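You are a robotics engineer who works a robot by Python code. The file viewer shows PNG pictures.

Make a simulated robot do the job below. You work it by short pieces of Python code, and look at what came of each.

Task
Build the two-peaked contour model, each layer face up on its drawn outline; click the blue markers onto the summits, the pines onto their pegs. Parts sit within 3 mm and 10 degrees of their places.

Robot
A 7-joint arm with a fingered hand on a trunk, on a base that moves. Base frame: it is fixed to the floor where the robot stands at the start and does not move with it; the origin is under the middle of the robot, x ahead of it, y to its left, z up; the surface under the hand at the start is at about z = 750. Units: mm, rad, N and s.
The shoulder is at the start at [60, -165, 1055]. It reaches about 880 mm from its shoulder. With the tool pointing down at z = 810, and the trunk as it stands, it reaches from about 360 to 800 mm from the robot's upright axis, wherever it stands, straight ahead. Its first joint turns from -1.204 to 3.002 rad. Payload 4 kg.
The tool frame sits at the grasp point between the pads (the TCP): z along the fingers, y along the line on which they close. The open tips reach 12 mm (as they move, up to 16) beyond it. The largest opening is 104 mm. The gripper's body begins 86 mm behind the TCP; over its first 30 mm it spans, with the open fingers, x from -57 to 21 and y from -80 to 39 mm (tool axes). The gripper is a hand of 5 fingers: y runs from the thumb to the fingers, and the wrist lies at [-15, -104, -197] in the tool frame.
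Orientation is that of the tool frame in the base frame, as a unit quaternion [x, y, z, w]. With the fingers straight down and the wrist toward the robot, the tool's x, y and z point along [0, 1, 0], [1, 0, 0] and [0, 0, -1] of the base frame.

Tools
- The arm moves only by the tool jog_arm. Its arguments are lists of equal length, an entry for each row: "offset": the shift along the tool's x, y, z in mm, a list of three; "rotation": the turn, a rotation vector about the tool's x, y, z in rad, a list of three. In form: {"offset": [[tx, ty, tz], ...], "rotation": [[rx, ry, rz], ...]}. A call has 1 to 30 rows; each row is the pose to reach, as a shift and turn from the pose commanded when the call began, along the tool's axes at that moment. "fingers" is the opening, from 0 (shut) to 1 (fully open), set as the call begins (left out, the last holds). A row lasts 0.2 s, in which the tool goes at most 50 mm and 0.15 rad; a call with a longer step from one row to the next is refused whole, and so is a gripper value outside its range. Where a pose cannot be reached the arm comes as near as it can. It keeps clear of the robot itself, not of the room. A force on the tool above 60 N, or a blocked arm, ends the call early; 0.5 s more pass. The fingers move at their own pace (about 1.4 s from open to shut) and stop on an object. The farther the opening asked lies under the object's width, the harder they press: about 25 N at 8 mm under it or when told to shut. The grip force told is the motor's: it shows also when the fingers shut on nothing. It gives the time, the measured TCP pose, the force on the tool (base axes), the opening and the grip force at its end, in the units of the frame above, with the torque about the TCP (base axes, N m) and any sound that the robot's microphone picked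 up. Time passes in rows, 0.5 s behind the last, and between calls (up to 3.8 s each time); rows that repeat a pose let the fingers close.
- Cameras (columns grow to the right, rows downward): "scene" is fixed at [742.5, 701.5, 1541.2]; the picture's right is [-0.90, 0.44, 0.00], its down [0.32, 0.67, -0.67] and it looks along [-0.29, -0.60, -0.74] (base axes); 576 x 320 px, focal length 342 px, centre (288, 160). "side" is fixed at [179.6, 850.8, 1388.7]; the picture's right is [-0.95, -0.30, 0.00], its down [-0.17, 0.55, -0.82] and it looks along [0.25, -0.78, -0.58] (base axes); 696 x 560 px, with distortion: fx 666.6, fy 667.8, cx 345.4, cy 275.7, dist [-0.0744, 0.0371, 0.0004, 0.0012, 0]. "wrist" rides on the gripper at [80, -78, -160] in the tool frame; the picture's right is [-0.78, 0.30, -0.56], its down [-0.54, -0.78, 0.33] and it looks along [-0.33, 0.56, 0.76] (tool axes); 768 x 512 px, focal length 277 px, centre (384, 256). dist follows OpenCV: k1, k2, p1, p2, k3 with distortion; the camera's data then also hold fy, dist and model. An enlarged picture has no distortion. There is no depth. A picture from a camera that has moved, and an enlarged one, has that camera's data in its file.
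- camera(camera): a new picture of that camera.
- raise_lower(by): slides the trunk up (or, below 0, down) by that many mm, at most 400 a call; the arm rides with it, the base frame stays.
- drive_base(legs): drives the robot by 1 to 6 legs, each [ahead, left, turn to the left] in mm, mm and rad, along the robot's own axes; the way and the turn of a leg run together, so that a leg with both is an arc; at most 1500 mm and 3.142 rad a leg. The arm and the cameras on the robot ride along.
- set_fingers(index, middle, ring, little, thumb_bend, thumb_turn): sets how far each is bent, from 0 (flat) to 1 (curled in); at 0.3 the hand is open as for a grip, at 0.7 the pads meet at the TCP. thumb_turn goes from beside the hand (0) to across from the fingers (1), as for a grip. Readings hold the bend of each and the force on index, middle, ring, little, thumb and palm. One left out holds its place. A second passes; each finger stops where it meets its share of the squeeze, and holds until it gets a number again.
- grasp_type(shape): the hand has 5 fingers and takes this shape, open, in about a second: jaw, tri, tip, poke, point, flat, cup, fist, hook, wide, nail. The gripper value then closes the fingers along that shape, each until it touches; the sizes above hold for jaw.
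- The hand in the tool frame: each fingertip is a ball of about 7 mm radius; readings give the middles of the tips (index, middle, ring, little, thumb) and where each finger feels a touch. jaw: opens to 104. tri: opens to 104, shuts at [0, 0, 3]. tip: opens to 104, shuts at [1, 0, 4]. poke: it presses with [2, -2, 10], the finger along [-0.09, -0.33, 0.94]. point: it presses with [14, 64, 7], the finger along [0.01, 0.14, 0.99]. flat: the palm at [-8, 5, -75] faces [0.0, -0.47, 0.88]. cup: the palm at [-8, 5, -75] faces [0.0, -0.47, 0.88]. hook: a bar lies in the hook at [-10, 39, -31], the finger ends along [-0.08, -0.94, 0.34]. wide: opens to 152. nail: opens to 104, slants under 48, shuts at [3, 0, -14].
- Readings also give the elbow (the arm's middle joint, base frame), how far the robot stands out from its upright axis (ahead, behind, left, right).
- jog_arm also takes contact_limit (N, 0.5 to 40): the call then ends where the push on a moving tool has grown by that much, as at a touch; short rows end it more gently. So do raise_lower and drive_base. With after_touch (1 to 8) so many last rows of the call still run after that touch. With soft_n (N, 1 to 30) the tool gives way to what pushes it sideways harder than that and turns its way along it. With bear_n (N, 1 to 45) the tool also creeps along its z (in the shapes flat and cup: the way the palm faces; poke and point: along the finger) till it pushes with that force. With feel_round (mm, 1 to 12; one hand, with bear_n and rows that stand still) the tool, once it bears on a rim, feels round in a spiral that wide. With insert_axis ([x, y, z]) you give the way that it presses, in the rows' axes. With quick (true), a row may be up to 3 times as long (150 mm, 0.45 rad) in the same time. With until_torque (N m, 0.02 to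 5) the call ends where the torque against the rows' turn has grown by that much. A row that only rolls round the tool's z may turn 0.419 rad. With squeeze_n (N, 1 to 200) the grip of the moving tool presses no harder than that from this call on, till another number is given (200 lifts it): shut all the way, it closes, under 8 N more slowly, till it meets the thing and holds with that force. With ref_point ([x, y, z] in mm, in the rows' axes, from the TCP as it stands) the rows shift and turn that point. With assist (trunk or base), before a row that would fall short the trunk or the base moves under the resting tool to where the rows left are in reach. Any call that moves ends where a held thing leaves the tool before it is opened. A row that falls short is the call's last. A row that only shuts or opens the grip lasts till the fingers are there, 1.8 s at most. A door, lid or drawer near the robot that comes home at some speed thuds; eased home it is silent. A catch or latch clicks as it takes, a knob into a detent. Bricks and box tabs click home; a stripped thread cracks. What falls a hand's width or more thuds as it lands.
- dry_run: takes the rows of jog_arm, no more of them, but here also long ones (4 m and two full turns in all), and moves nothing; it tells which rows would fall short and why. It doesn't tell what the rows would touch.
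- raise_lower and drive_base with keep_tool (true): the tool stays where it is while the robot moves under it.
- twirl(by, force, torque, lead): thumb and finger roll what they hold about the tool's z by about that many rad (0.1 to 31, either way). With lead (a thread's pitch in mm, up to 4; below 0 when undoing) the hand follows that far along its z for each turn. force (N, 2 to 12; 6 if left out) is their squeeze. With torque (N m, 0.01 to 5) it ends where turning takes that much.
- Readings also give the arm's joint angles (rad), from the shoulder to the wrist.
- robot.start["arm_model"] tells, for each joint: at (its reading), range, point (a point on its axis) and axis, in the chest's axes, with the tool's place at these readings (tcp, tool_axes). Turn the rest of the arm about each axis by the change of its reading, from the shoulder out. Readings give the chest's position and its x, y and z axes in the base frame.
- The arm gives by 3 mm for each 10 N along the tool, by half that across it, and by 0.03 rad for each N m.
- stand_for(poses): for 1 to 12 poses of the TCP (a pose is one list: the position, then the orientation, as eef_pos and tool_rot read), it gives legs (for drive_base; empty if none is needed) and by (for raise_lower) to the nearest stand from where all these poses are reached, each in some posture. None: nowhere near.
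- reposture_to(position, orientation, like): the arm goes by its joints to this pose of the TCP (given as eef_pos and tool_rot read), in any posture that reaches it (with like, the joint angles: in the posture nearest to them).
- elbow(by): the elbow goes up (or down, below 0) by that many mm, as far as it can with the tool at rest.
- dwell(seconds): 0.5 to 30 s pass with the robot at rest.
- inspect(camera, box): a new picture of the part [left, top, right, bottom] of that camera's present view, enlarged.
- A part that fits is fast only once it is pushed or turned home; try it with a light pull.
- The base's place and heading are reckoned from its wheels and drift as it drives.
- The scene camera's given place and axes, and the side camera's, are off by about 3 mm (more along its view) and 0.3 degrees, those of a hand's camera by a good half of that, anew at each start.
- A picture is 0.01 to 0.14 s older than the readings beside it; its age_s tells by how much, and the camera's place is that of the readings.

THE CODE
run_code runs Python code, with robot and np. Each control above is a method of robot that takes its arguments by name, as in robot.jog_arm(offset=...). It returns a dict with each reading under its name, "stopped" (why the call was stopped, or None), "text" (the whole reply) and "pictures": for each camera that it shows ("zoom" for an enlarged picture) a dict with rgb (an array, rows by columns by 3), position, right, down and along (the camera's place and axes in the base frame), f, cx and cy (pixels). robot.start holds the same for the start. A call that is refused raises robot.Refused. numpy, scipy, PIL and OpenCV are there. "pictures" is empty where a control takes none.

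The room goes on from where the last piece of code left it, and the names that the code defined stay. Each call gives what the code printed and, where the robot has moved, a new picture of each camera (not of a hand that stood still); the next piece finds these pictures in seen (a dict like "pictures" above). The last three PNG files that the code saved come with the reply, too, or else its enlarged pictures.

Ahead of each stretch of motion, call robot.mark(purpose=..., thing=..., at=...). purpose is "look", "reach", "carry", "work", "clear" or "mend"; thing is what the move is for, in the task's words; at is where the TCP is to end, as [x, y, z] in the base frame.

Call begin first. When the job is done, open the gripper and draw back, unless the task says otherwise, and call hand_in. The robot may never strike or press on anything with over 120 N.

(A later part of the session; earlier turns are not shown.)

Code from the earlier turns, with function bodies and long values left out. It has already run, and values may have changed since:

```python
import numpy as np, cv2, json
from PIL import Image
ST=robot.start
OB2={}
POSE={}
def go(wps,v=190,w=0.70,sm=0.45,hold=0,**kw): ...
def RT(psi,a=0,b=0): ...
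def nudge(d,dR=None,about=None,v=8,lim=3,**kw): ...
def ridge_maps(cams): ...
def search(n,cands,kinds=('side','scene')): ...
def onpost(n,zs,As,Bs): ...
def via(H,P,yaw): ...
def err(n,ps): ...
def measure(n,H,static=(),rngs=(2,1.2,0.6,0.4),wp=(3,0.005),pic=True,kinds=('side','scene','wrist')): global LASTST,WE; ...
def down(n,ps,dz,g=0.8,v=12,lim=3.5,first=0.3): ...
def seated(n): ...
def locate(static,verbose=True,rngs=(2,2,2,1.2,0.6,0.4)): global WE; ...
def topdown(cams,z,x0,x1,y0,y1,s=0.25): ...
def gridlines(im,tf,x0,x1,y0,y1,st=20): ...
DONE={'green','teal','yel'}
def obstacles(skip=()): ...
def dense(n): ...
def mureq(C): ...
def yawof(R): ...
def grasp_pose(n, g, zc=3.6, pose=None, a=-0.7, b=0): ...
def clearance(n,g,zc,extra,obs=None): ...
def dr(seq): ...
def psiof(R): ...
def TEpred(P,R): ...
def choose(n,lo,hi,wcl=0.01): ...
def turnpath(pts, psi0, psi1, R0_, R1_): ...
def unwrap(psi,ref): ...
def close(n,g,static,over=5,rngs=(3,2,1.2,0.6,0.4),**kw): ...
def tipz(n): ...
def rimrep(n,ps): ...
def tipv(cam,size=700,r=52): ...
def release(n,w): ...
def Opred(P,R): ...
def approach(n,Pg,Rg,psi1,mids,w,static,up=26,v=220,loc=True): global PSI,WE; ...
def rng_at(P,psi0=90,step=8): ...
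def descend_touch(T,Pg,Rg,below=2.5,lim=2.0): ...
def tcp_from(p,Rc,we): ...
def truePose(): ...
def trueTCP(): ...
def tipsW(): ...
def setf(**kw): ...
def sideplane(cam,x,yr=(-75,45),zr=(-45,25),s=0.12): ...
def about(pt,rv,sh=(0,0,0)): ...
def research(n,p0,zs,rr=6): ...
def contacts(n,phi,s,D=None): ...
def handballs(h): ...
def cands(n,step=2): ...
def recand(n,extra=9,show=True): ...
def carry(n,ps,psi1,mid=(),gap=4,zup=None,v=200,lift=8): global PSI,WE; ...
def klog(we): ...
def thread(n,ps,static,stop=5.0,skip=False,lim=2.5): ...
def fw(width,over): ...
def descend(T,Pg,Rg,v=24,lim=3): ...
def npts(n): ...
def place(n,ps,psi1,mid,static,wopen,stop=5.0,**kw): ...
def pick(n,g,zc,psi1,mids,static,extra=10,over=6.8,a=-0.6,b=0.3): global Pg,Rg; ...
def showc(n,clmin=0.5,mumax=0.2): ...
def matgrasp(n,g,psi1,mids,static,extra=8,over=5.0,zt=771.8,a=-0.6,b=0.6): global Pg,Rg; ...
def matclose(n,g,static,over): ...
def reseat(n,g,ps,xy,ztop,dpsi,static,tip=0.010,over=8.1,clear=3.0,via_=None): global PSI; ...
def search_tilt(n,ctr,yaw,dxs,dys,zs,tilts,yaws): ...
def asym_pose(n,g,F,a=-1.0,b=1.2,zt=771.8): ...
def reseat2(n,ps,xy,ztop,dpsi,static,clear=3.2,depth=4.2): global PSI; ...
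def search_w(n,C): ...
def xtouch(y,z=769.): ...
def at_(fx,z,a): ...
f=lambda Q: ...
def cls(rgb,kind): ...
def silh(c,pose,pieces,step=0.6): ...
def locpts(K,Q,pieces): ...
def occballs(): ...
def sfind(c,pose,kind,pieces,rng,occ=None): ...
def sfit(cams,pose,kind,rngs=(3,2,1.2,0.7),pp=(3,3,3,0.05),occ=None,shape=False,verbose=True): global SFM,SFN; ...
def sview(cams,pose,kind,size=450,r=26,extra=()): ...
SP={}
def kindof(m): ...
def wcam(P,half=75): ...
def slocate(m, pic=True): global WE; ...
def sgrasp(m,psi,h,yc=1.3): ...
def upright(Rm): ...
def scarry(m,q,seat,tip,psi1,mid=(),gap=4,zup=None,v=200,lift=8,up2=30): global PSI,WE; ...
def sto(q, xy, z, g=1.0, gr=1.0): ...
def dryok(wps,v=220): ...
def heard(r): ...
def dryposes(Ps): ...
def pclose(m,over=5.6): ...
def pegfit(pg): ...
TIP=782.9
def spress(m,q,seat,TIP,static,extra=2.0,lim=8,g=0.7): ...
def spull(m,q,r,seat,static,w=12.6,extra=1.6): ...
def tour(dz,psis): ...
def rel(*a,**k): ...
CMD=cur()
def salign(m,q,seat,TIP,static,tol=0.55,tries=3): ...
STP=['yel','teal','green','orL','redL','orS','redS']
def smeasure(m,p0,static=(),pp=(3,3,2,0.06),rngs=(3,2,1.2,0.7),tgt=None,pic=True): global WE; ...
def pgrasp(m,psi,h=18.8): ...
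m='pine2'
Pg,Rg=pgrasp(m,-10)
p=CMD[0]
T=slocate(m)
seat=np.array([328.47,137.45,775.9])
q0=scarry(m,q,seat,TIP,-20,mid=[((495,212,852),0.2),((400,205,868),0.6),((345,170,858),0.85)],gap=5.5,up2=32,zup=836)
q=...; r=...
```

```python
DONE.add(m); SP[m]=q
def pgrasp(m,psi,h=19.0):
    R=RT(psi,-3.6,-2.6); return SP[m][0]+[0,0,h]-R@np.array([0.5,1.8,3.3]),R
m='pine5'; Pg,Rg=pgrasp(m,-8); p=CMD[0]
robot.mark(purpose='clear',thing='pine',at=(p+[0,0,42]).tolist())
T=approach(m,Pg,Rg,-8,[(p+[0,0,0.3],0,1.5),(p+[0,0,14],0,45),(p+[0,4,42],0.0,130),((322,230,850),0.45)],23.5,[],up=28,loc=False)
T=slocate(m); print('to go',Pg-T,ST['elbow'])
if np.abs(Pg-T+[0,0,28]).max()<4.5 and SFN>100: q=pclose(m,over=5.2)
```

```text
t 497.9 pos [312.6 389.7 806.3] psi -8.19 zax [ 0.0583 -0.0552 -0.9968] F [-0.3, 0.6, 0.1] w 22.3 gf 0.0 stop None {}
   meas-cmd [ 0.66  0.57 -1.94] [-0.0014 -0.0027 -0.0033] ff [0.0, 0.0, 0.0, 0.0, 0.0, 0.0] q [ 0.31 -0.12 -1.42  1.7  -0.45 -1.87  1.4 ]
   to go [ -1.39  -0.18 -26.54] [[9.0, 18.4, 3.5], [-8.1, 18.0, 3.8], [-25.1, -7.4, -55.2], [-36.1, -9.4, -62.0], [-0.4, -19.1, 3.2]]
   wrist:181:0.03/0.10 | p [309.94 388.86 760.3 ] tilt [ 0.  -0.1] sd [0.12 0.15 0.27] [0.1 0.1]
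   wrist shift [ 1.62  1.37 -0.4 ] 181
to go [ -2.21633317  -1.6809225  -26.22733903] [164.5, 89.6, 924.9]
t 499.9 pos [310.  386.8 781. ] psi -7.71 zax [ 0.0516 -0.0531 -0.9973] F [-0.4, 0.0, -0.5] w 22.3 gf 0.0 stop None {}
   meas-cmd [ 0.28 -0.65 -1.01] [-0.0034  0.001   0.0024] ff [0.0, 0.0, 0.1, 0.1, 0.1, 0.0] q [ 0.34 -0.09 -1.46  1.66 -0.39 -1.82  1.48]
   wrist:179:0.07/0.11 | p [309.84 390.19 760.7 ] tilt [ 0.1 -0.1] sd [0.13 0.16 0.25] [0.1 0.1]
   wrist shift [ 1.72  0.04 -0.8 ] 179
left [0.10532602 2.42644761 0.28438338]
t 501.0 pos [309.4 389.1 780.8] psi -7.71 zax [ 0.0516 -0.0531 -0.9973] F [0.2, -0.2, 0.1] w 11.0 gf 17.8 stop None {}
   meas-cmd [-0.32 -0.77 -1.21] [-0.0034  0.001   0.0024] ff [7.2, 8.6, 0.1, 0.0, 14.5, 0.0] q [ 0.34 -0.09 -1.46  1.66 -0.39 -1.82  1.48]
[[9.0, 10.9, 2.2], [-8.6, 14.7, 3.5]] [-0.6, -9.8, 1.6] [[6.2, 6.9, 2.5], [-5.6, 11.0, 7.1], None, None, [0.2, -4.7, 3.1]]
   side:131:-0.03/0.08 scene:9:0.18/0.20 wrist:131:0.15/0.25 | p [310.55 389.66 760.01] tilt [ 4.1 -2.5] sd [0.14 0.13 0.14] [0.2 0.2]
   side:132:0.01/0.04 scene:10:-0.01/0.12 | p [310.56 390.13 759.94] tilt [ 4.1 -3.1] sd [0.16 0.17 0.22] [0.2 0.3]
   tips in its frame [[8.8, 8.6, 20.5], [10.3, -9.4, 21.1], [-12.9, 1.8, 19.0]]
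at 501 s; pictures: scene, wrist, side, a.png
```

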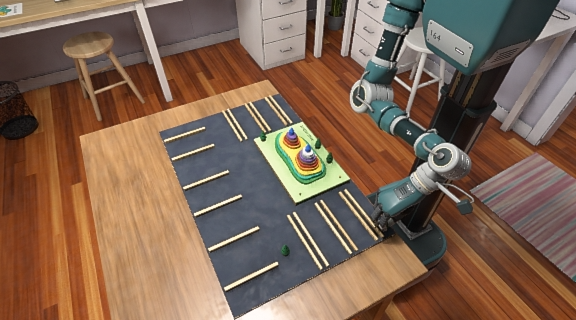

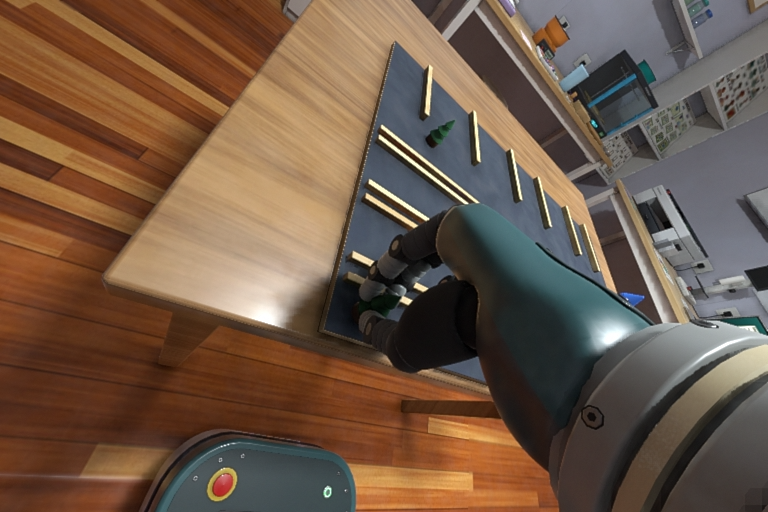

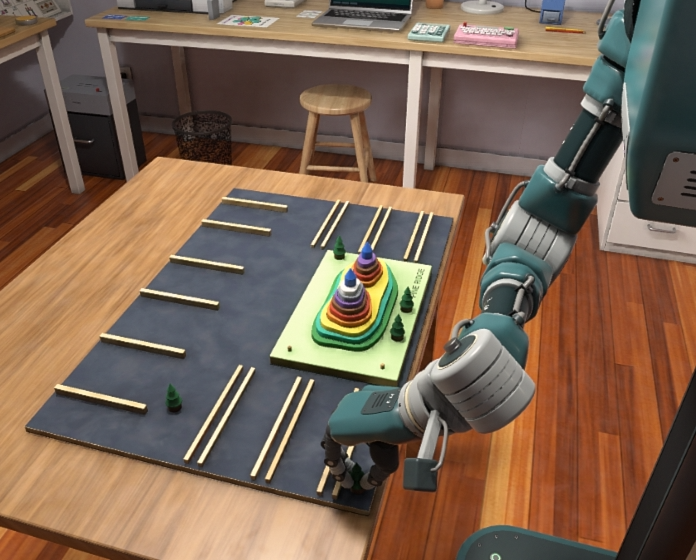

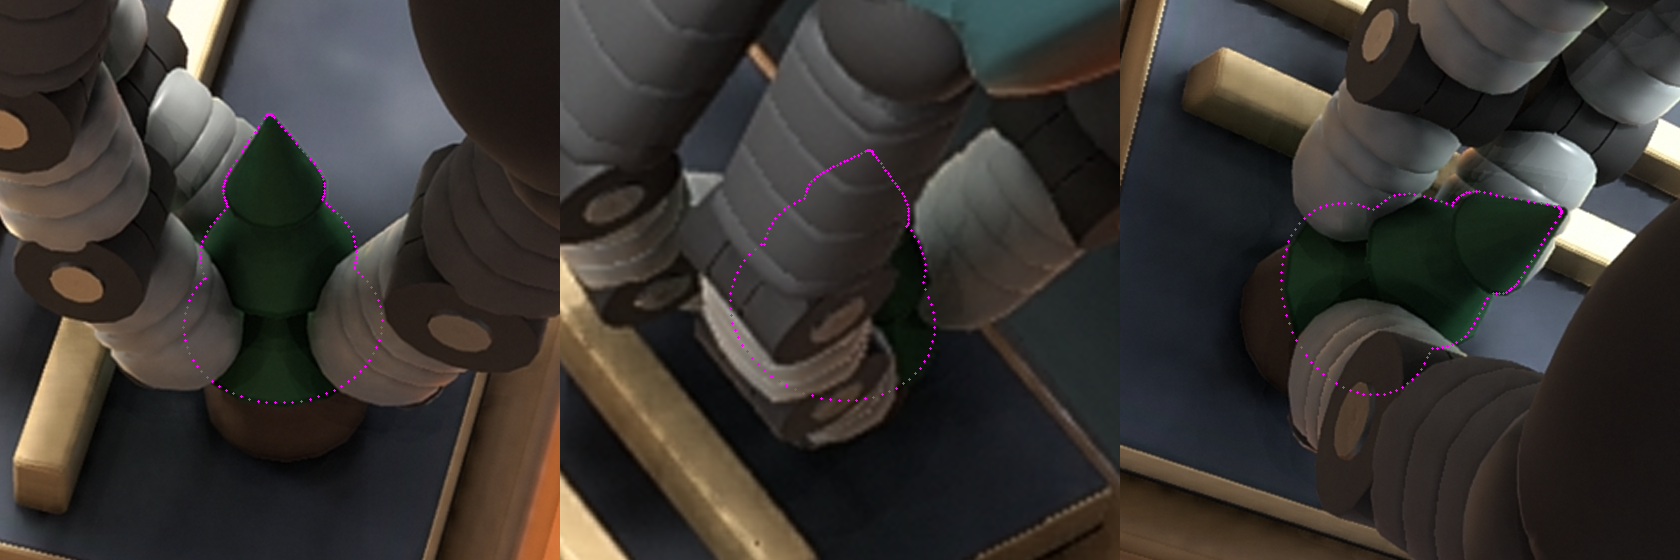

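```python
seat=np.array([332.0,204.4,775.9])
q0=scarry(m,q,seat,TIP,-18,mid=[((320,310,824),0.45)],gap=5,up2=32,zup=824)
q=smeasure(m,q0,static=STP,rngs=(5,4,3,2,1.2,0.7),pp=(3,3,2,0.1),tgt=seat); print('off',(q[0]-seat).round(2))
ok=False
if SFN>180 and np.abs(q[0]-seat)[:2].max()<5: q,ok=salign(m,q,seat,TIP,STP,tol=0.85,tries=2); print(ok)
if ok:
    Image.open('a.png').save('b.png')
    q,r=spress(m,q,seat,TIP,STP,extra=2.2,g=0.6,lim=6)
    if 'snap' in heard(r) and 'pop' not in heard(r): q,r=spull(m,q,r,seat,STP,w=12.0,extra=2.0)
```

```text
t 504.5 pos [331.6 205.9 808.4] psi -17.22 zax [ 0.1055 -0.1204 -0.9871] F [-0.3, 0.4, -0.3] w 9.2 gf 11.4 stop None {}
   meas-cmd [ 0.58  1.19 -0.55] [-0.0049  0.0001  0.0037] ff [7.5, 9.6, 0.0, 0.0, 9.2, 0.0] q [ 0.17  0.31 -1.23  2.1  -0.55 -1.86  1.35]
[[7.9, 9.4, 3.4], [-8.8, 12.9, 4.0]] [-0.1, -11.1, 3.2] [[4.5, 7.2, 3.1], [-6.4, 10.1, 5.3], None, None, [-0.4, -6.3, 3.8]]
   TCP error by wrist camera [-0.72 -0.09  1.01] 401
   side:120:-0.01/0.22 scene:81:-0.13/0.19 wrist:110:0.10/0.20 | p [333.29 202.82 786.1 ] tilt [-1.9  1.5] sd [0.16 0.12 0.1 ] [0.2 0.3]
   side:122:0.07/0.07 scene:76:-0.14/0.18 | p [333.98 203.67 787.15] tilt [-2.5  1.3] sd [0.16 0.15 0.11] [0.3 0.3]
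   wrist view shifted [ 1.17 -0.38 -0.46]
   side:122:0.08/0.09 scene:78:-0.17/0.20 wrist:117:-0.01/0.06 | p [333.72 203.56 787.04] tilt [-2.1  1.3] sd [0.14 0.11 0.09] [0.2 0.2]
   tips in its frame [[7.1, 8.3, 19.6], [8.5, -8.7, 20.6], [-14.2, 2.8, 18.3]]
off [ 1.72 -0.84 11.14]
t 505.8 pos [329.5 206.1 806.5] psi -17.38 zax [ 0.1053 -0.1205 -0.9871] F [0.2, 0.0, 0.0] w 9.3 gf 12.2 stop None {}
   meas-cmd [0.2  0.55 0.29] [-0.0047 -0.      0.001 ] ff [5.7, 9.4, 0.0, 0.0, 10.6, 0.1] q [ 0.07  0.27 -1.14  2.09 -0.64 -1.8   1.26]
   TCP error by wrist camera [-2.05 -0.66  1.82] 416
   side:120:-0.01/0.21 scene:74:-0.09/0.32 wrist:129:0.12/0.15 | p [331.11 203.02 783.77] tilt [-1.   1.7] sd [0.17 0.11 0.1 ] [0.2 0.3]
   side:116:0.06/0.07 scene:80:-0.18/0.20 | p [331.57 203.49 784.76] tilt [-1.4  2.5] sd [0.19 0.14 0.11] [0.3 0.3]
   wrist view shifted [ 1.3  -0.75 -0.95]
   side:119:0.05/0.07 scene:78:-0.17/0.21 wrist:128:0.01/0.05 | p [331.55 203.46 784.66] tilt [-1.3  2.3] sd [0.14 0.1  0.08] [0.2 0.2]
   tips in its frame [[7.0, 8.9, 20.2], [7.7, -9.2, 21.7], [-13.7, 3.8, 19.7]]
off [-0.45 -0.94  8.76]
t 506.8 pos [329.4 206.4 806. ] psi -17.21 zax [ 0.1067 -0.122  -0.9868] F [-0.5, -0.1, -0.1] w 9.3 gf 11.8 stop None {}
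   meas-cmd [-0.28  0.05  0.15] [-0.0065 -0.0011  0.0037] ff [5.7, 9.4, 0.0, 0.0, 10.6, 0.0] q [ 0.07  0.27 -1.14  2.09 -0.64 -1.8   1.26]
   TCP error by wrist camera [-0.89 -0.5   1.19] 411
   side:119:-0.01/0.18 scene:79:-0.08/0.25 wrist:132:0.08/0.15 | p [331.19 203.26 783.52] tilt [-1.2  1.9] sd [0.16 0.11 0.09] [0.2 0.3]
   side:121:0.06/0.07 scene:83:-0.16/0.19 | p [331.62 203.76 784.35] tilt [-1.5  2.3] sd [0.18 0.15 0.1 ] [0.2 0.3]
   wrist view shifted [ 1.06 -0.52 -0.57]
   side:121:0.05/0.06 scene:85:-0.18/0.22 wrist:126:0.01/0.05 | p [331.55 203.68 784.29] tilt [-1.4  2.3] sd [0.13 0.1  0.08] [0.2 0.2]
   tips in its frame [[7.2, 8.9, 20.0], [7.9, -9.3, 21.4], [-13.6, 3.7, 19.5]]
off [-0.45 -0.72  8.39]
True
t 509.4 pos [331.  206.2 796.1] psi -17.22 zax [ 0.1071 -0.1192 -0.9871] F [0.2, -0.2, 5.3] w 9.1 gf 10.8 stop None {'heard': 'snap'}
   meas-cmd [0.68 0.04 0.84] [-0.0037 -0.0015  0.0039] ff [6.8, 10.5, 0.0, 0.1, 11.1, 0.1] q [ 0.06  0.27 -1.14  2.06 -0.64 -1.77  1.27]
   !! heard: snap
[-0.2, -0.9, 5.02] [[5.4, 6.6, 3.8], [-4.8, 10.3, 4.1], None, None, [-0.1, -7.0, 4.5]]
   TCP error by wrist camera [-0.02 -1.37 -0.7 ] 297
   side:128:0.06/0.21 scene:73:0.01/0.11 wrist:119:0.05/0.12 | p [331.96 204.   775.24] tilt [-1.2  1.2] sd [0.14 0.12 0.08] [0.2 0.2]
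   side:126:0.04/0.06 scene:68:-0.06/0.16 | p [332.14 204.74 776.02] tilt [-1.1  0.8] sd [0.15 0.18 0.1 ] [0.3 0.3]
   wrist view shifted [0.31 0.51 0.72]
   side:127:0.05/0.06 scene:64:-0.10/0.17 wrist:114:0.00/0.05 | p [332.14 204.64 775.94] tilt [-1.1  0.8] sd [0.12 0.11 0.08] [0.2 0.2]
   tips in its frame [[10.2, 7.1, 17.3], [8.3, -10.4, 20.3], [-12.0, 2.6, 17.7]]
off [0.14 0.24 0.04]
t 512.8 pos [330.8 206.6 797. ] psi -17.22 zax [ 0.1071 -0.1192 -0.9871] F [-0.5, -0.1, 0.8] w 13.3 gf 3.4 stop None {}
   meas-cmd [ 0.53  0.66 -2.51] [-0.0037 -0.0015  0.0039] ff [2.1, 2.0, 0.1, 0.0, 3.1, 0.0] q [ 0.06  0.27 -1.14  2.07 -0.64 -1.78  1.27]
pull [1.19, -0.12, 0.12] [[3.6, 6.5, 2.4], [-6.3, 9.3, 2.6], None, None, [-2.1, -5.9, 1.1]]
   TCP error by wrist camera [-0.15 -1.31 -0.3 ] 338
   side:141:0.05/0.07 scene:76:-0.12/0.21 wrist:117:-0.03/0.09 | p [331.82 204.7  775.74] tilt [ 0.6 -1.4] sd [0.12 0.12 0.09] [0.2 0.2]
   side:143:0.04/0.05 scene:73:-0.07/0.14 | p [332.21 204.76 776.06] tilt [-0. -1.] sd [0.14 0.17 0.09] [0.3 0.2]
   wrist view shifted [0.11 0.29 0.51]
   side:139:0.05/0.06 scene:76:-0.10/0.15 wrist:118:-0.01/0.07 | p [332.12 204.7  776.03] tilt [ 0.1 -1. ] sd [0.11 0.11 0.08] [0.2 0.2]
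   tips in its frame [[11.4, 7.4, 19.3], [10.2, -10.1, 22.2], [-12.4, 5.3, 18.8]]
off [0.12 0.3  0.13]
at 513 s; pictures: scene, wrist, side, b.png, a.png
```

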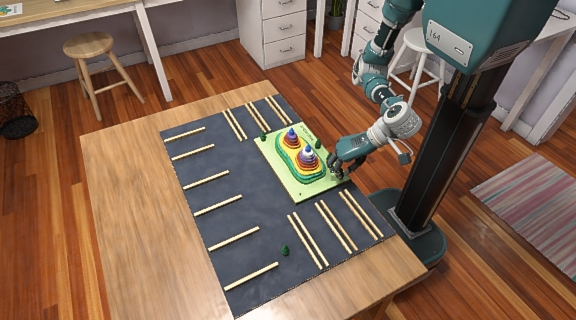

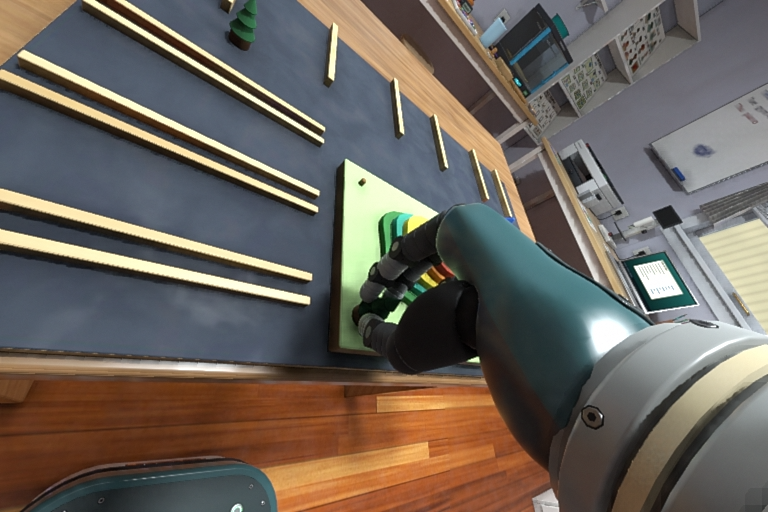

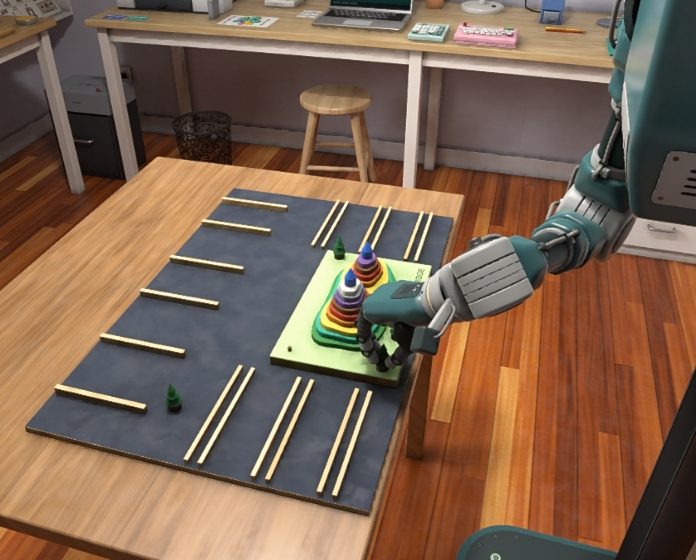

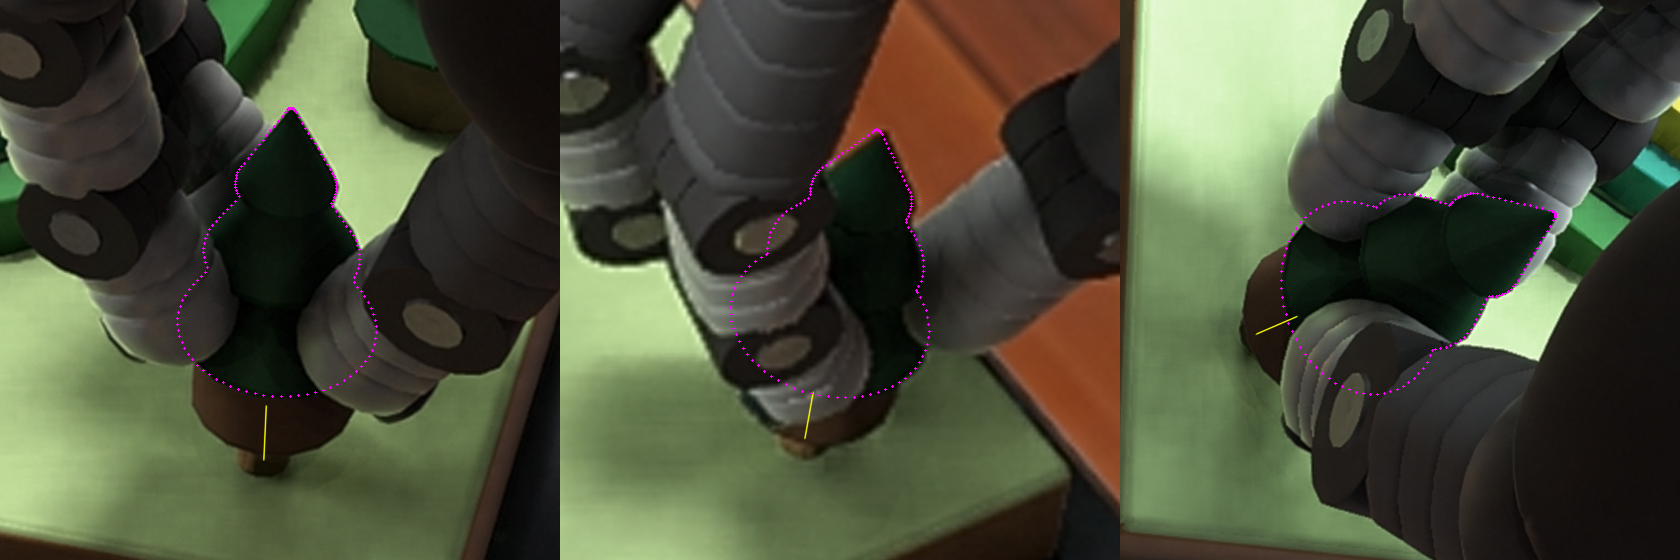

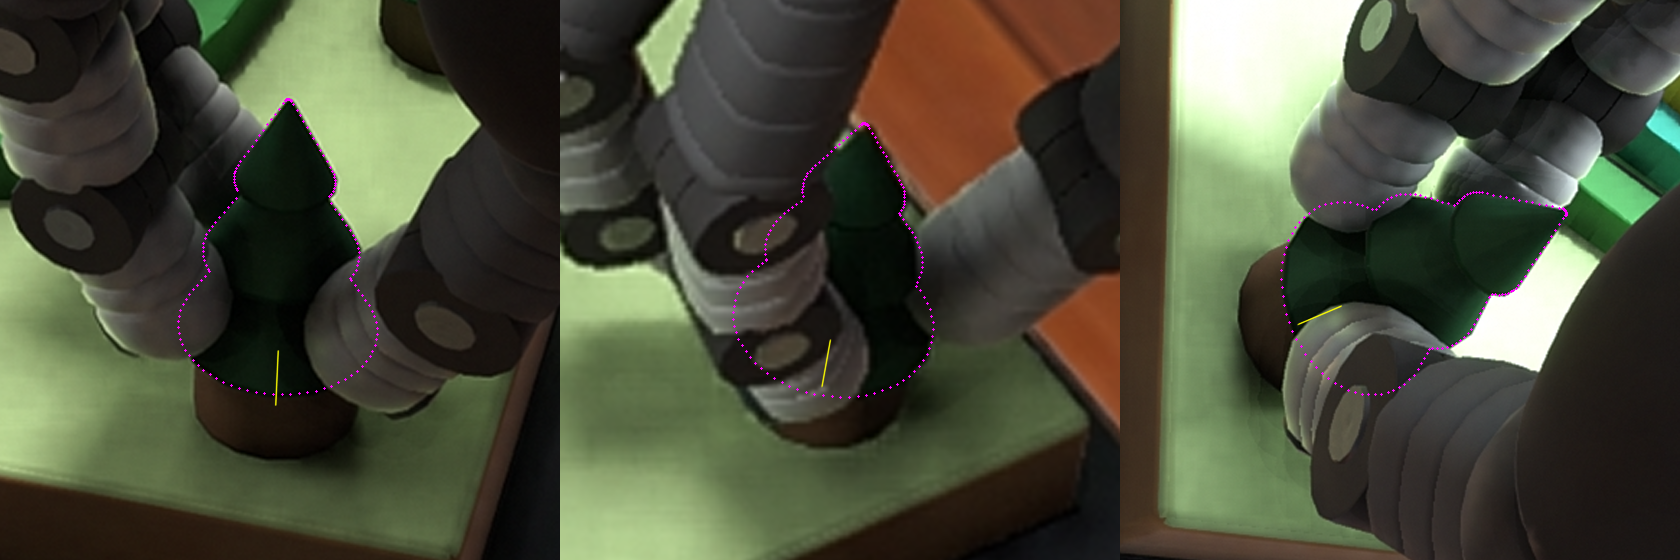

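```python
p,R=CMD
r=go([(p+[0.2,0,0.7],R,3)],sm=0.1,hold=3); print('pull',r.get('mean force'),r.get('touch'),heard(r))
q=smeasure(m,q,static=STP,rngs=(3,2,1.2,0.7),tgt=seat,pic=False); print('off',(q[0]-seat).round(2))
if 'pop' not in heard(r) and q[0][2]-seat[2]<0.5:
    DONE.add(m); SP[m]=q
    m='pine1'; Pg,Rg=pgrasp(m,-8); p=CMD[0]
    robot.mark(purpose='clear',thing='pine',at=(p+[0,0,42]).tolist())
    T=approach(m,Pg,Rg,-8,[(p+[0,0,0.3],0,1.5),(p+[0,0,14],0,45),(p+[2,4,42],0.0,130),((420,265,856),0.45)],23.5,[],up=28,loc=False)
    T=slocate(m); print('to go',Pg-T,ST['elbow'])
    if np.abs(Pg-T+[0,0,28]).max()<4.5 and SFN>100: q=pclose(m,over=5.2)
```

```text
t 514.2 pos [330.9 206.5 797.4] psi -17.22 zax [ 0.1071 -0.1192 -0.9871] F [1.4, -0.3, 1.0] w 12.0 gf 0.5 stop None {}
   meas-cmd [ 0.43  0.56 -2.81] [-0.0037 -0.0015  0.0039] ff [0.9, 0.9, 0.0, 0.0, 0.0, 0.0] q [ 0.06  0.27 -1.14  2.07 -0.64 -1.78  1.27]
pull [0.93, -0.01, -0.05] [[3.5, 7.5, 2.6], [-7.4, 9.8, 3.6], None, None, None] 
   TCP error by wrist camera [-0.2  -1.26 -0.04] 323
   side:146:0.05/0.08 scene:85:-0.09/0.20 wrist:117:0.01/0.08 | p [331.75 204.6  775.68] tilt [ 0.7 -1.3] sd [0.12 0.12 0.08] [0.2 0.2]
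   side:148:0.03/0.04 scene:81:-0.03/0.14 | p [332.2  204.74 776.05] tilt [-0. -1.] sd [0.12 0.16 0.09] [0.3 0.2]
   wrist view shifted [0.17 0.29 0.42]
   side:147:0.04/0.05 scene:81:-0.05/0.13 wrist:120:-0.01/0.06 | p [332.09 204.73 776.01] tilt [ 0.1 -1. ] sd [0.11 0.11 0.07] [0.2 0.2]
   tips in its frame [[12.4, 8.7, 19.5], [11.2, -10.8, 22.1], [-14.1, 5.9, 18.0]]
off [0.09 0.33 0.11]
t 518.5 pos [573.  342.  811.2] psi -8.18 zax [ 0.0579 -0.0608 -0.9965] F [0.4, -0.3, -1.3] w 22.3 gf 0.0 stop None {}
   meas-cmd [1.16 1.61 1.64] [-0.007  -0.0023 -0.0035] ff [0.1, 0.1, 0.0, 0.1, 0.0, 0.0] q [ 0.81 -0.05 -1.26  1.22  0.04 -1.43  1.33]
   to go [ -2.93   0.32 -28.88] [[8.8, 18.0, 4.7], [-9.4, 17.9, 3.7], [-25.0, -7.3, -54.8], [-36.2, -7.9, -61.8], [-0.2, -17.6, 1.9]]
   wrist:186:-0.02/0.08 | p [571.89 342.51 759.91] tilt [ 0.1 -0.1] sd [0.12 0.15 0.27] [0.1 0.1]
   wrist shift [ 0.46 -0.59 -0.01] 186
to go [ -1.73274301   0.09990553 -28.59354606] [311.1, 66.0, 1017.6]
t 520.4 pos [572.6 340.  779.8] psi -7.88 zax [ 0.0548 -0.0477 -0.9974] F [0.1, 0.3, 0.6] w 22.3 gf 0.0 stop None {}
   meas-cmd [ 2.49 -0.49 -1.16] [-0.0005 -0.002  -0.0023] ff [0.1, 0.1, 0.0, 0.0, 0.1, 0.0] q [ 0.94 -0.03 -1.52  1.16  0.23 -1.33  1.52]
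   wrist:153:0.02/0.09 | p [572.09 343.07 760.13] tilt [ 0. -0.] sd [0.14 0.18 0.26] [0.1 0.1]
   wrist shift [ 0.26 -1.16 -0.23] 153
left [-0.2595627   1.26238285  1.92083784]
t 521.5 pos [570.  342.3 782.3] psi -7.72 zax [ 0.0535 -0.0461 -0.9975] F [-0.1, 0.2, -0.1] w 11.8 gf 13.3 stop None {}
   meas-cmd [-0.11  0.55 -0.58] [ 0.0009 -0.0007  0.0005] ff [5.7, 7.6, 0.0, 0.0, 12.2, 0.0] q [ 0.94 -0.03 -1.52  1.17  0.23 -1.34  1.52]
[[8.7, 8.7, 2.4], [-9.9, 12.5, 3.5]] [0.6, -12.2, 2.2] [[5.7, 5.4, 2.1], [-5.5, 8.7, 7.3], None, None, [-0.3, -6.7, 2.4]]
   side:86:0.00/0.14 scene:82:0.03/0.09 wrist:111:0.31/0.71 | p [569.85 342.28 761.19] tilt [ 1.7 -2.9] sd [0.24 0.15 0.12] [0.3 0.4]
   side:88:0.00/0.06 scene:76:0.07/0.13 | p [568.98 342.72 761.18] tilt [ 3.  -3.3] sd [0.33 0.22 0.14] [0.3 0.6]
   wrist view shifted [-0.04  1.05  0.05]
   side:90:-0.00/0.09 scene:78:0.06/0.13 wrist:123:0.01/0.06 | p [568.98 342.62 761.16] tilt [ 3.1 -3.3] sd [0.19 0.12 0.12] [0.2 0.3]
   tips in its frame [[9.3, 6.7, 19.7], [10.5, -12.3, 20.7], [-12.5, 1.4, 18.1]]
at 522 s; pictures: scene, wrist, side, a.png
```

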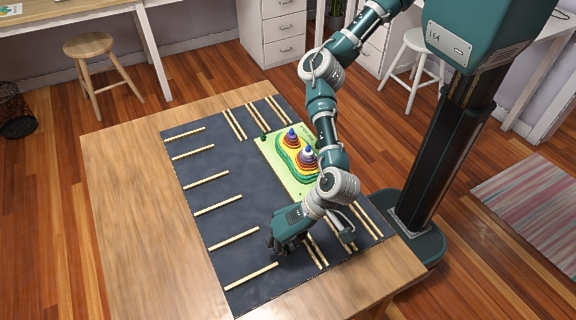

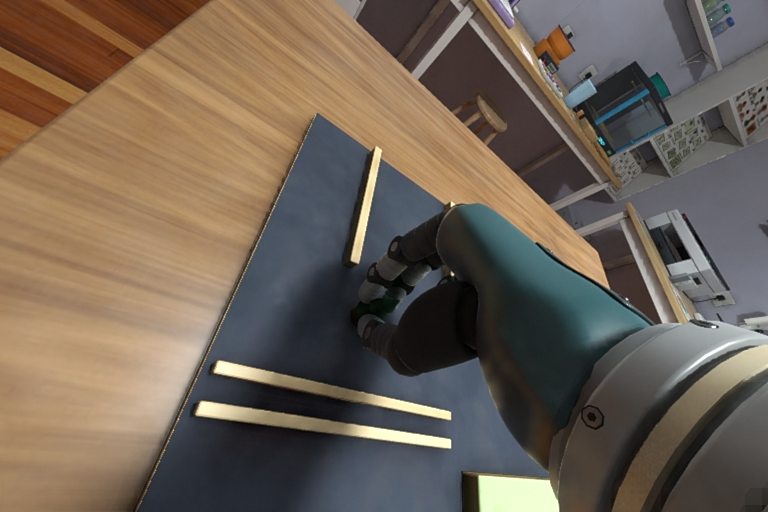

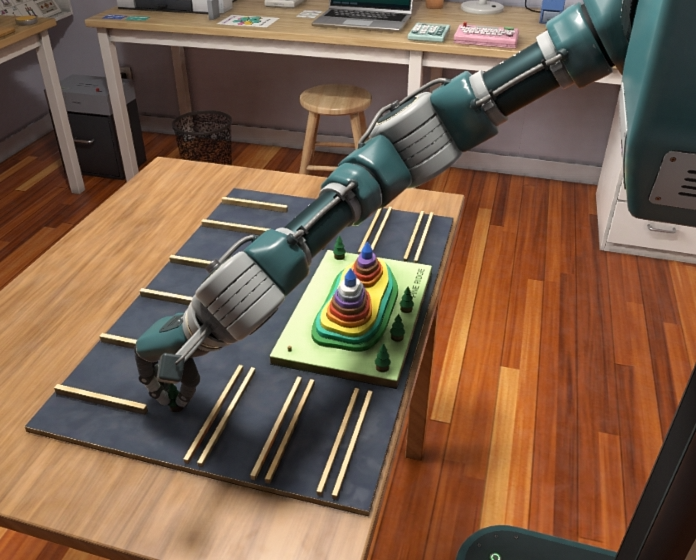

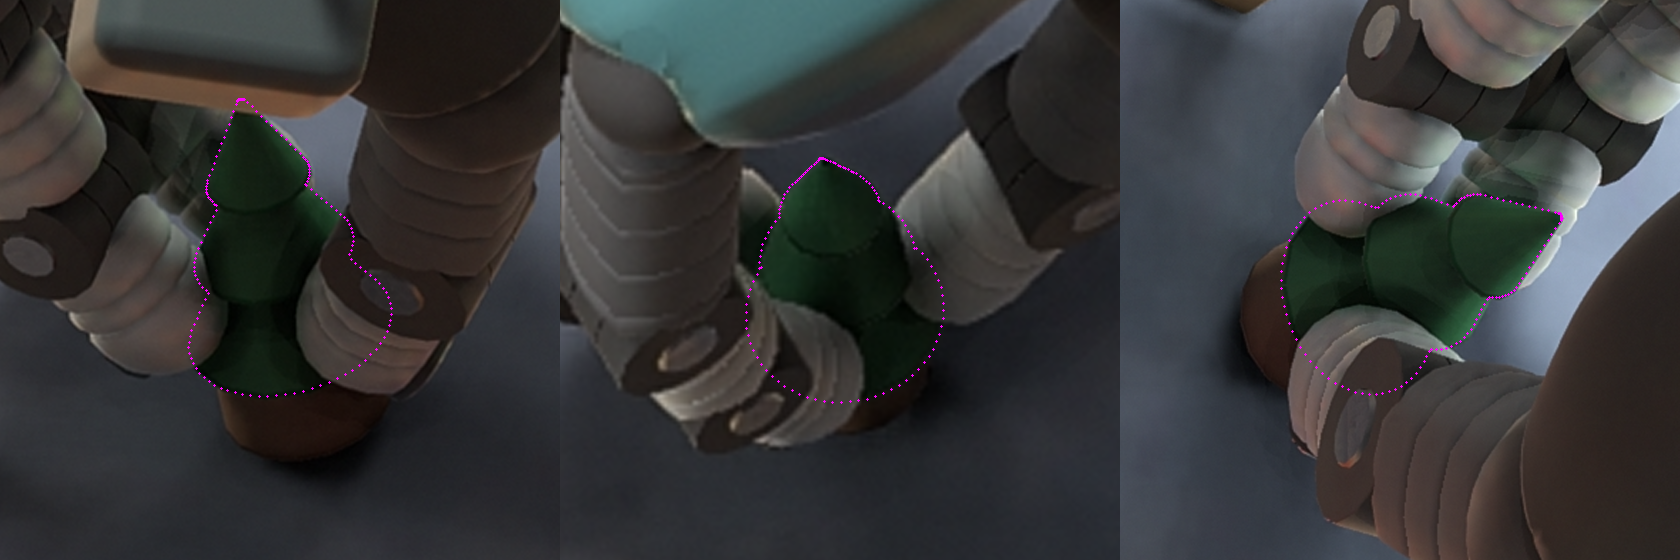

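```python
seat=np.array([463.8,209.18,775.9])
q0=scarry(m,q,seat,TIP,-17,mid=[((530,290,822),0.4)],gap=5,up2=32,zup=824)
q=smeasure(m,q0,static=STP,rngs=(5,4,3,2,1.2,0.7),pp=(3,3,2,0.1),tgt=seat); print('off',(q[0]-seat).round(2))
ok=False
if SFN>180 and np.abs(q[0]-seat)[:2].max()<5: q,ok=salign(m,q,seat,TIP,STP,tol=0.85,tries=2); print(ok)
if ok:
    Image.open('a.png').save('b.png')
    q,r=spress(m,q,seat,TIP,STP,extra=2.0,g=0.6,lim=6)
    if 'snap' in heard(r) and 'pop' not in heard(r): q,r=spull(m,q,r,seat,STP,w=11.8,extra=2.4)
```

```text
t 524.0 pos [466.6 206.8 807.6] psi -16.4 zax [ 0.0889 -0.1228 -0.9884] F [-0.2, -0.2, -0.1] w 9.7 gf 9.1 stop None {}
   meas-cmd [ 1.11 -0.06 -1.13] [-0.0029  0.0007  0.0027] ff [4.0, 5.6, 0.1, 0.0, 7.7, 0.1] q [ 0.85  0.36 -1.57  1.82  0.11 -1.74  1.72]
[[9.0, 9.5, 4.3], [-9.5, 11.1, 3.7]] [0.6, -12.2, 2.2] [[4.8, 6.5, 3.4], [-6.5, 9.1, 5.9], None, None, [-0.5, -6.4, 3.1]]
   TCP error by wrist camera [ 0.73 -0.94  0.73] 1616
   side:135:0.08/0.09 scene:72:-0.04/0.08 wrist:132:-0.05/0.15 | p [465.48 205.77 786.58] tilt [1.2 1.3] sd [0.14 0.12 0.09] [0.2 0.2]
   side:136:0.05/0.07 scene:74:-0.04/0.09 | p [465.84 205.52 786.72] tilt [0.7 1.7] sd [0.16 0.14 0.1 ] [0.2 0.3]
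   wrist view shifted [ 0.36 -0.49 -0.2 ]
   side:137:0.06/0.07 scene:74:-0.03/0.08 wrist:132:-0.00/0.05 | p [465.73 205.54 786.7 ] tilt [0.9 1.7] sd [0.12 0.11 0.09] [0.2 0.2]
   tips in its frame [[9.8, 8.6, 18.6], [8.8, -9.9, 20.6], [-12.9, 3.2, 18.4]]
off [ 1.93 -3.64 10.8 ]
t 525.4 pos [462.9 209.3 805.9] psi -16.4 zax [ 0.0889 -0.1228 -0.9884] F [-0.2, 0.4, -0.6] w 9.7 gf 8.7 stop None {}
   meas-cmd [-0.66 -1.2  -0.43] [-0.0029  0.0007  0.0027] ff [4.0, 5.7, 0.0, 0.0, 7.7, 0.0] q [ 0.84  0.35 -1.58  1.82  0.1  -1.74  1.72]
   TCP error by wrist camera [ 0.17 -0.94  1.59] 1503
   side:140:0.07/0.10 scene:77:-0.03/0.14 wrist:129:-0.03/0.13 | p [462.92 208.72 784.57] tilt [1.2 1.4] sd [0.14 0.12 0.09] [0.2 0.2]
   side:138:0.04/0.07 scene:81:-0.03/0.09 | p [463.31 208.5  784.73] tilt [0.6 1.8] sd [0.15 0.14 0.09] [0.2 0.3]
   wrist view shifted [ 0.41 -0.55 -0.31]
   side:139:0.05/0.08 scene:81:-0.04/0.10 wrist:126:-0.01/0.06 | p [463.16 208.5  784.69] tilt [0.9 1.8] sd [0.12 0.11 0.09] [0.2 0.2]
   tips in its frame [[9.9, 8.5, 18.5], [8.8, -10.0, 20.5], [-12.9, 3.1, 18.4]]
off [-0.64 -0.68  8.79]
t 526.2 pos [464.3 210.2 804.5] psi -16.4 zax [ 0.0889 -0.1228 -0.9884] F [0.4, 0.5, 0.2] w 9.7 gf 9.3 stop None {}
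   meas-cmd [ 0.2  -0.88 -1.43] [-0.0029  0.0007  0.0027] ff [3.9, 5.6, 0.1, 0.0, 7.6, 0.0] q [ 0.84  0.35 -1.58  1.82  0.1  -1.74  1.72]
   TCP error by wrist camera [ 0.19 -0.95  1.63] 1531
   side:132:0.07/0.09 scene:104:0.05/0.11 wrist:123:-0.03/0.12 | p [463.61 209.25 784.32] tilt [0.9 1.4] sd [0.14 0.12 0.08] [0.2 0.2]
   side:133:0.03/0.06 scene:101:-0.00/0.06 | p [463.85 209.04 784.44] tilt [0.6 1.7] sd [0.15 0.14 0.09] [0.2 0.3]
   wrist view shifted [ 0.37 -0.51 -0.3 ]
   side:132:0.03/0.07 scene:105:0.01/0.08 wrist:124:-0.01/0.05 | p [463.72 209.05 784.43] tilt [0.8 1.7] sd [0.12 0.1  0.08] [0.2 0.2]
   tips in its frame [[9.9, 8.5, 18.5], [8.9, -10.0, 20.5], [-12.8, 3.1, 18.4]]
off [-0.08 -0.13  8.53]
True
t 529.1 pos [465.  209.4 796.3] psi -16.4 zax [ 0.0889 -0.1228 -0.9884] F [-2.3, 0.0, 3.2] w 10.2 gf 14.8 stop None {'heard': 'snap'}
   meas-cmd [ 1.11 -1.22  0.89] [-0.0029  0.0007  0.0027] ff [6.0, 10.5, 0.1, 0.0, 15.4, 0.0] q [ 0.83  0.34 -1.58  1.79  0.09 -1.72  1.72]
   !! heard: snap
[-1.71, 0.14, 3.36] [[5.0, 5.9, 2.6], [-5.5, 9.5, 6.7], None, None, [0.2, -7.0, 2.5]]
   TCP error by wrist camera [-0.02  0.19 -0.85] 1517
   side:113:0.04/0.15 scene:103:0.08/0.13 wrist:131:-0.02/0.10 | p [463.86 209.49 775.78] tilt [ 0.1 -0.8] sd [0.14 0.13 0.08] [0.2 0.2]
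   side:118:0.05/0.09 scene:105:0.05/0.10 | p [463.88 209.46 776.04] tilt [ 0.3 -0.6] sd [0.18 0.18 0.09] [0.3 0.3]
   wrist view shifted [ 0.57 -0.66 -0.47]
   side:121:0.06/0.11 scene:104:0.05/0.11 wrist:130:-0.02/0.06 | p [463.85 209.61 776.02] tilt [ 0.3 -0.9] sd [0.13 0.12 0.08] [0.2 0.2]
   tips in its frame [[9.4, 7.4, 18.7], [8.1, -10.9, 20.6], [-12.3, 4.9, 17.8]]
off [0.05 0.43 0.12]
t 533.0 pos [463.7 209.9 798.6] psi -16.57 zax [ 0.0859 -0.1225 -0.9887] F [1.3, -0.8, -0.2] w 10.7 gf 2.2 stop None {}
   meas-cmd [ 0.23 -0.75 -0.72] [-0.0023  0.0033 -0.0003] ff [2.1, 2.9, 0.0, 0.0, 2.6, 0.1] q [ 0.83  0.34 -1.58  1.8   0.09 -1.73  1.72]
pull [0.33, 0.29, -1.07] [[4.5, 7.0, 2.2], [-6.0, 9.1, 2.8], None, None, [-1.4, -6.7, 1.0]]
   TCP error by wrist camera [-1.04 -1.46 -0.4 ] 1501
   side:138:0.07/0.11 scene:112:0.12/0.17 wrist:136:-0.05/0.10 | p [463.8  209.46 775.76] tilt [ 0.2 -0.7] sd [0.12 0.12 0.08] [0.2 0.2]
   side:136:0.06/0.10 scene:110:0.07/0.12 | p [463.88 209.42 775.93] tilt [ 0.1 -0.6] sd [0.15 0.15 0.09] [0.3 0.3]
   wrist view shifted [ 0.39 -0.56 -0.32]
   side:137:0.06/0.09 scene:112:0.06/0.11 wrist:135:-0.02/0.07 | p [463.78 209.47 775.9 ] tilt [ 0.3 -0.8] sd [0.11 0.11 0.08] [0.2 0.2]
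   tips in its frame [[11.5, 6.8, 19.4], [9.9, -10.7, 22.8], [-14.3, 5.5, 19.8]]
off [-0.02  0.29 -0.  ]
at 533 s; pictures: scene, wrist, side, b.png, a.png
```

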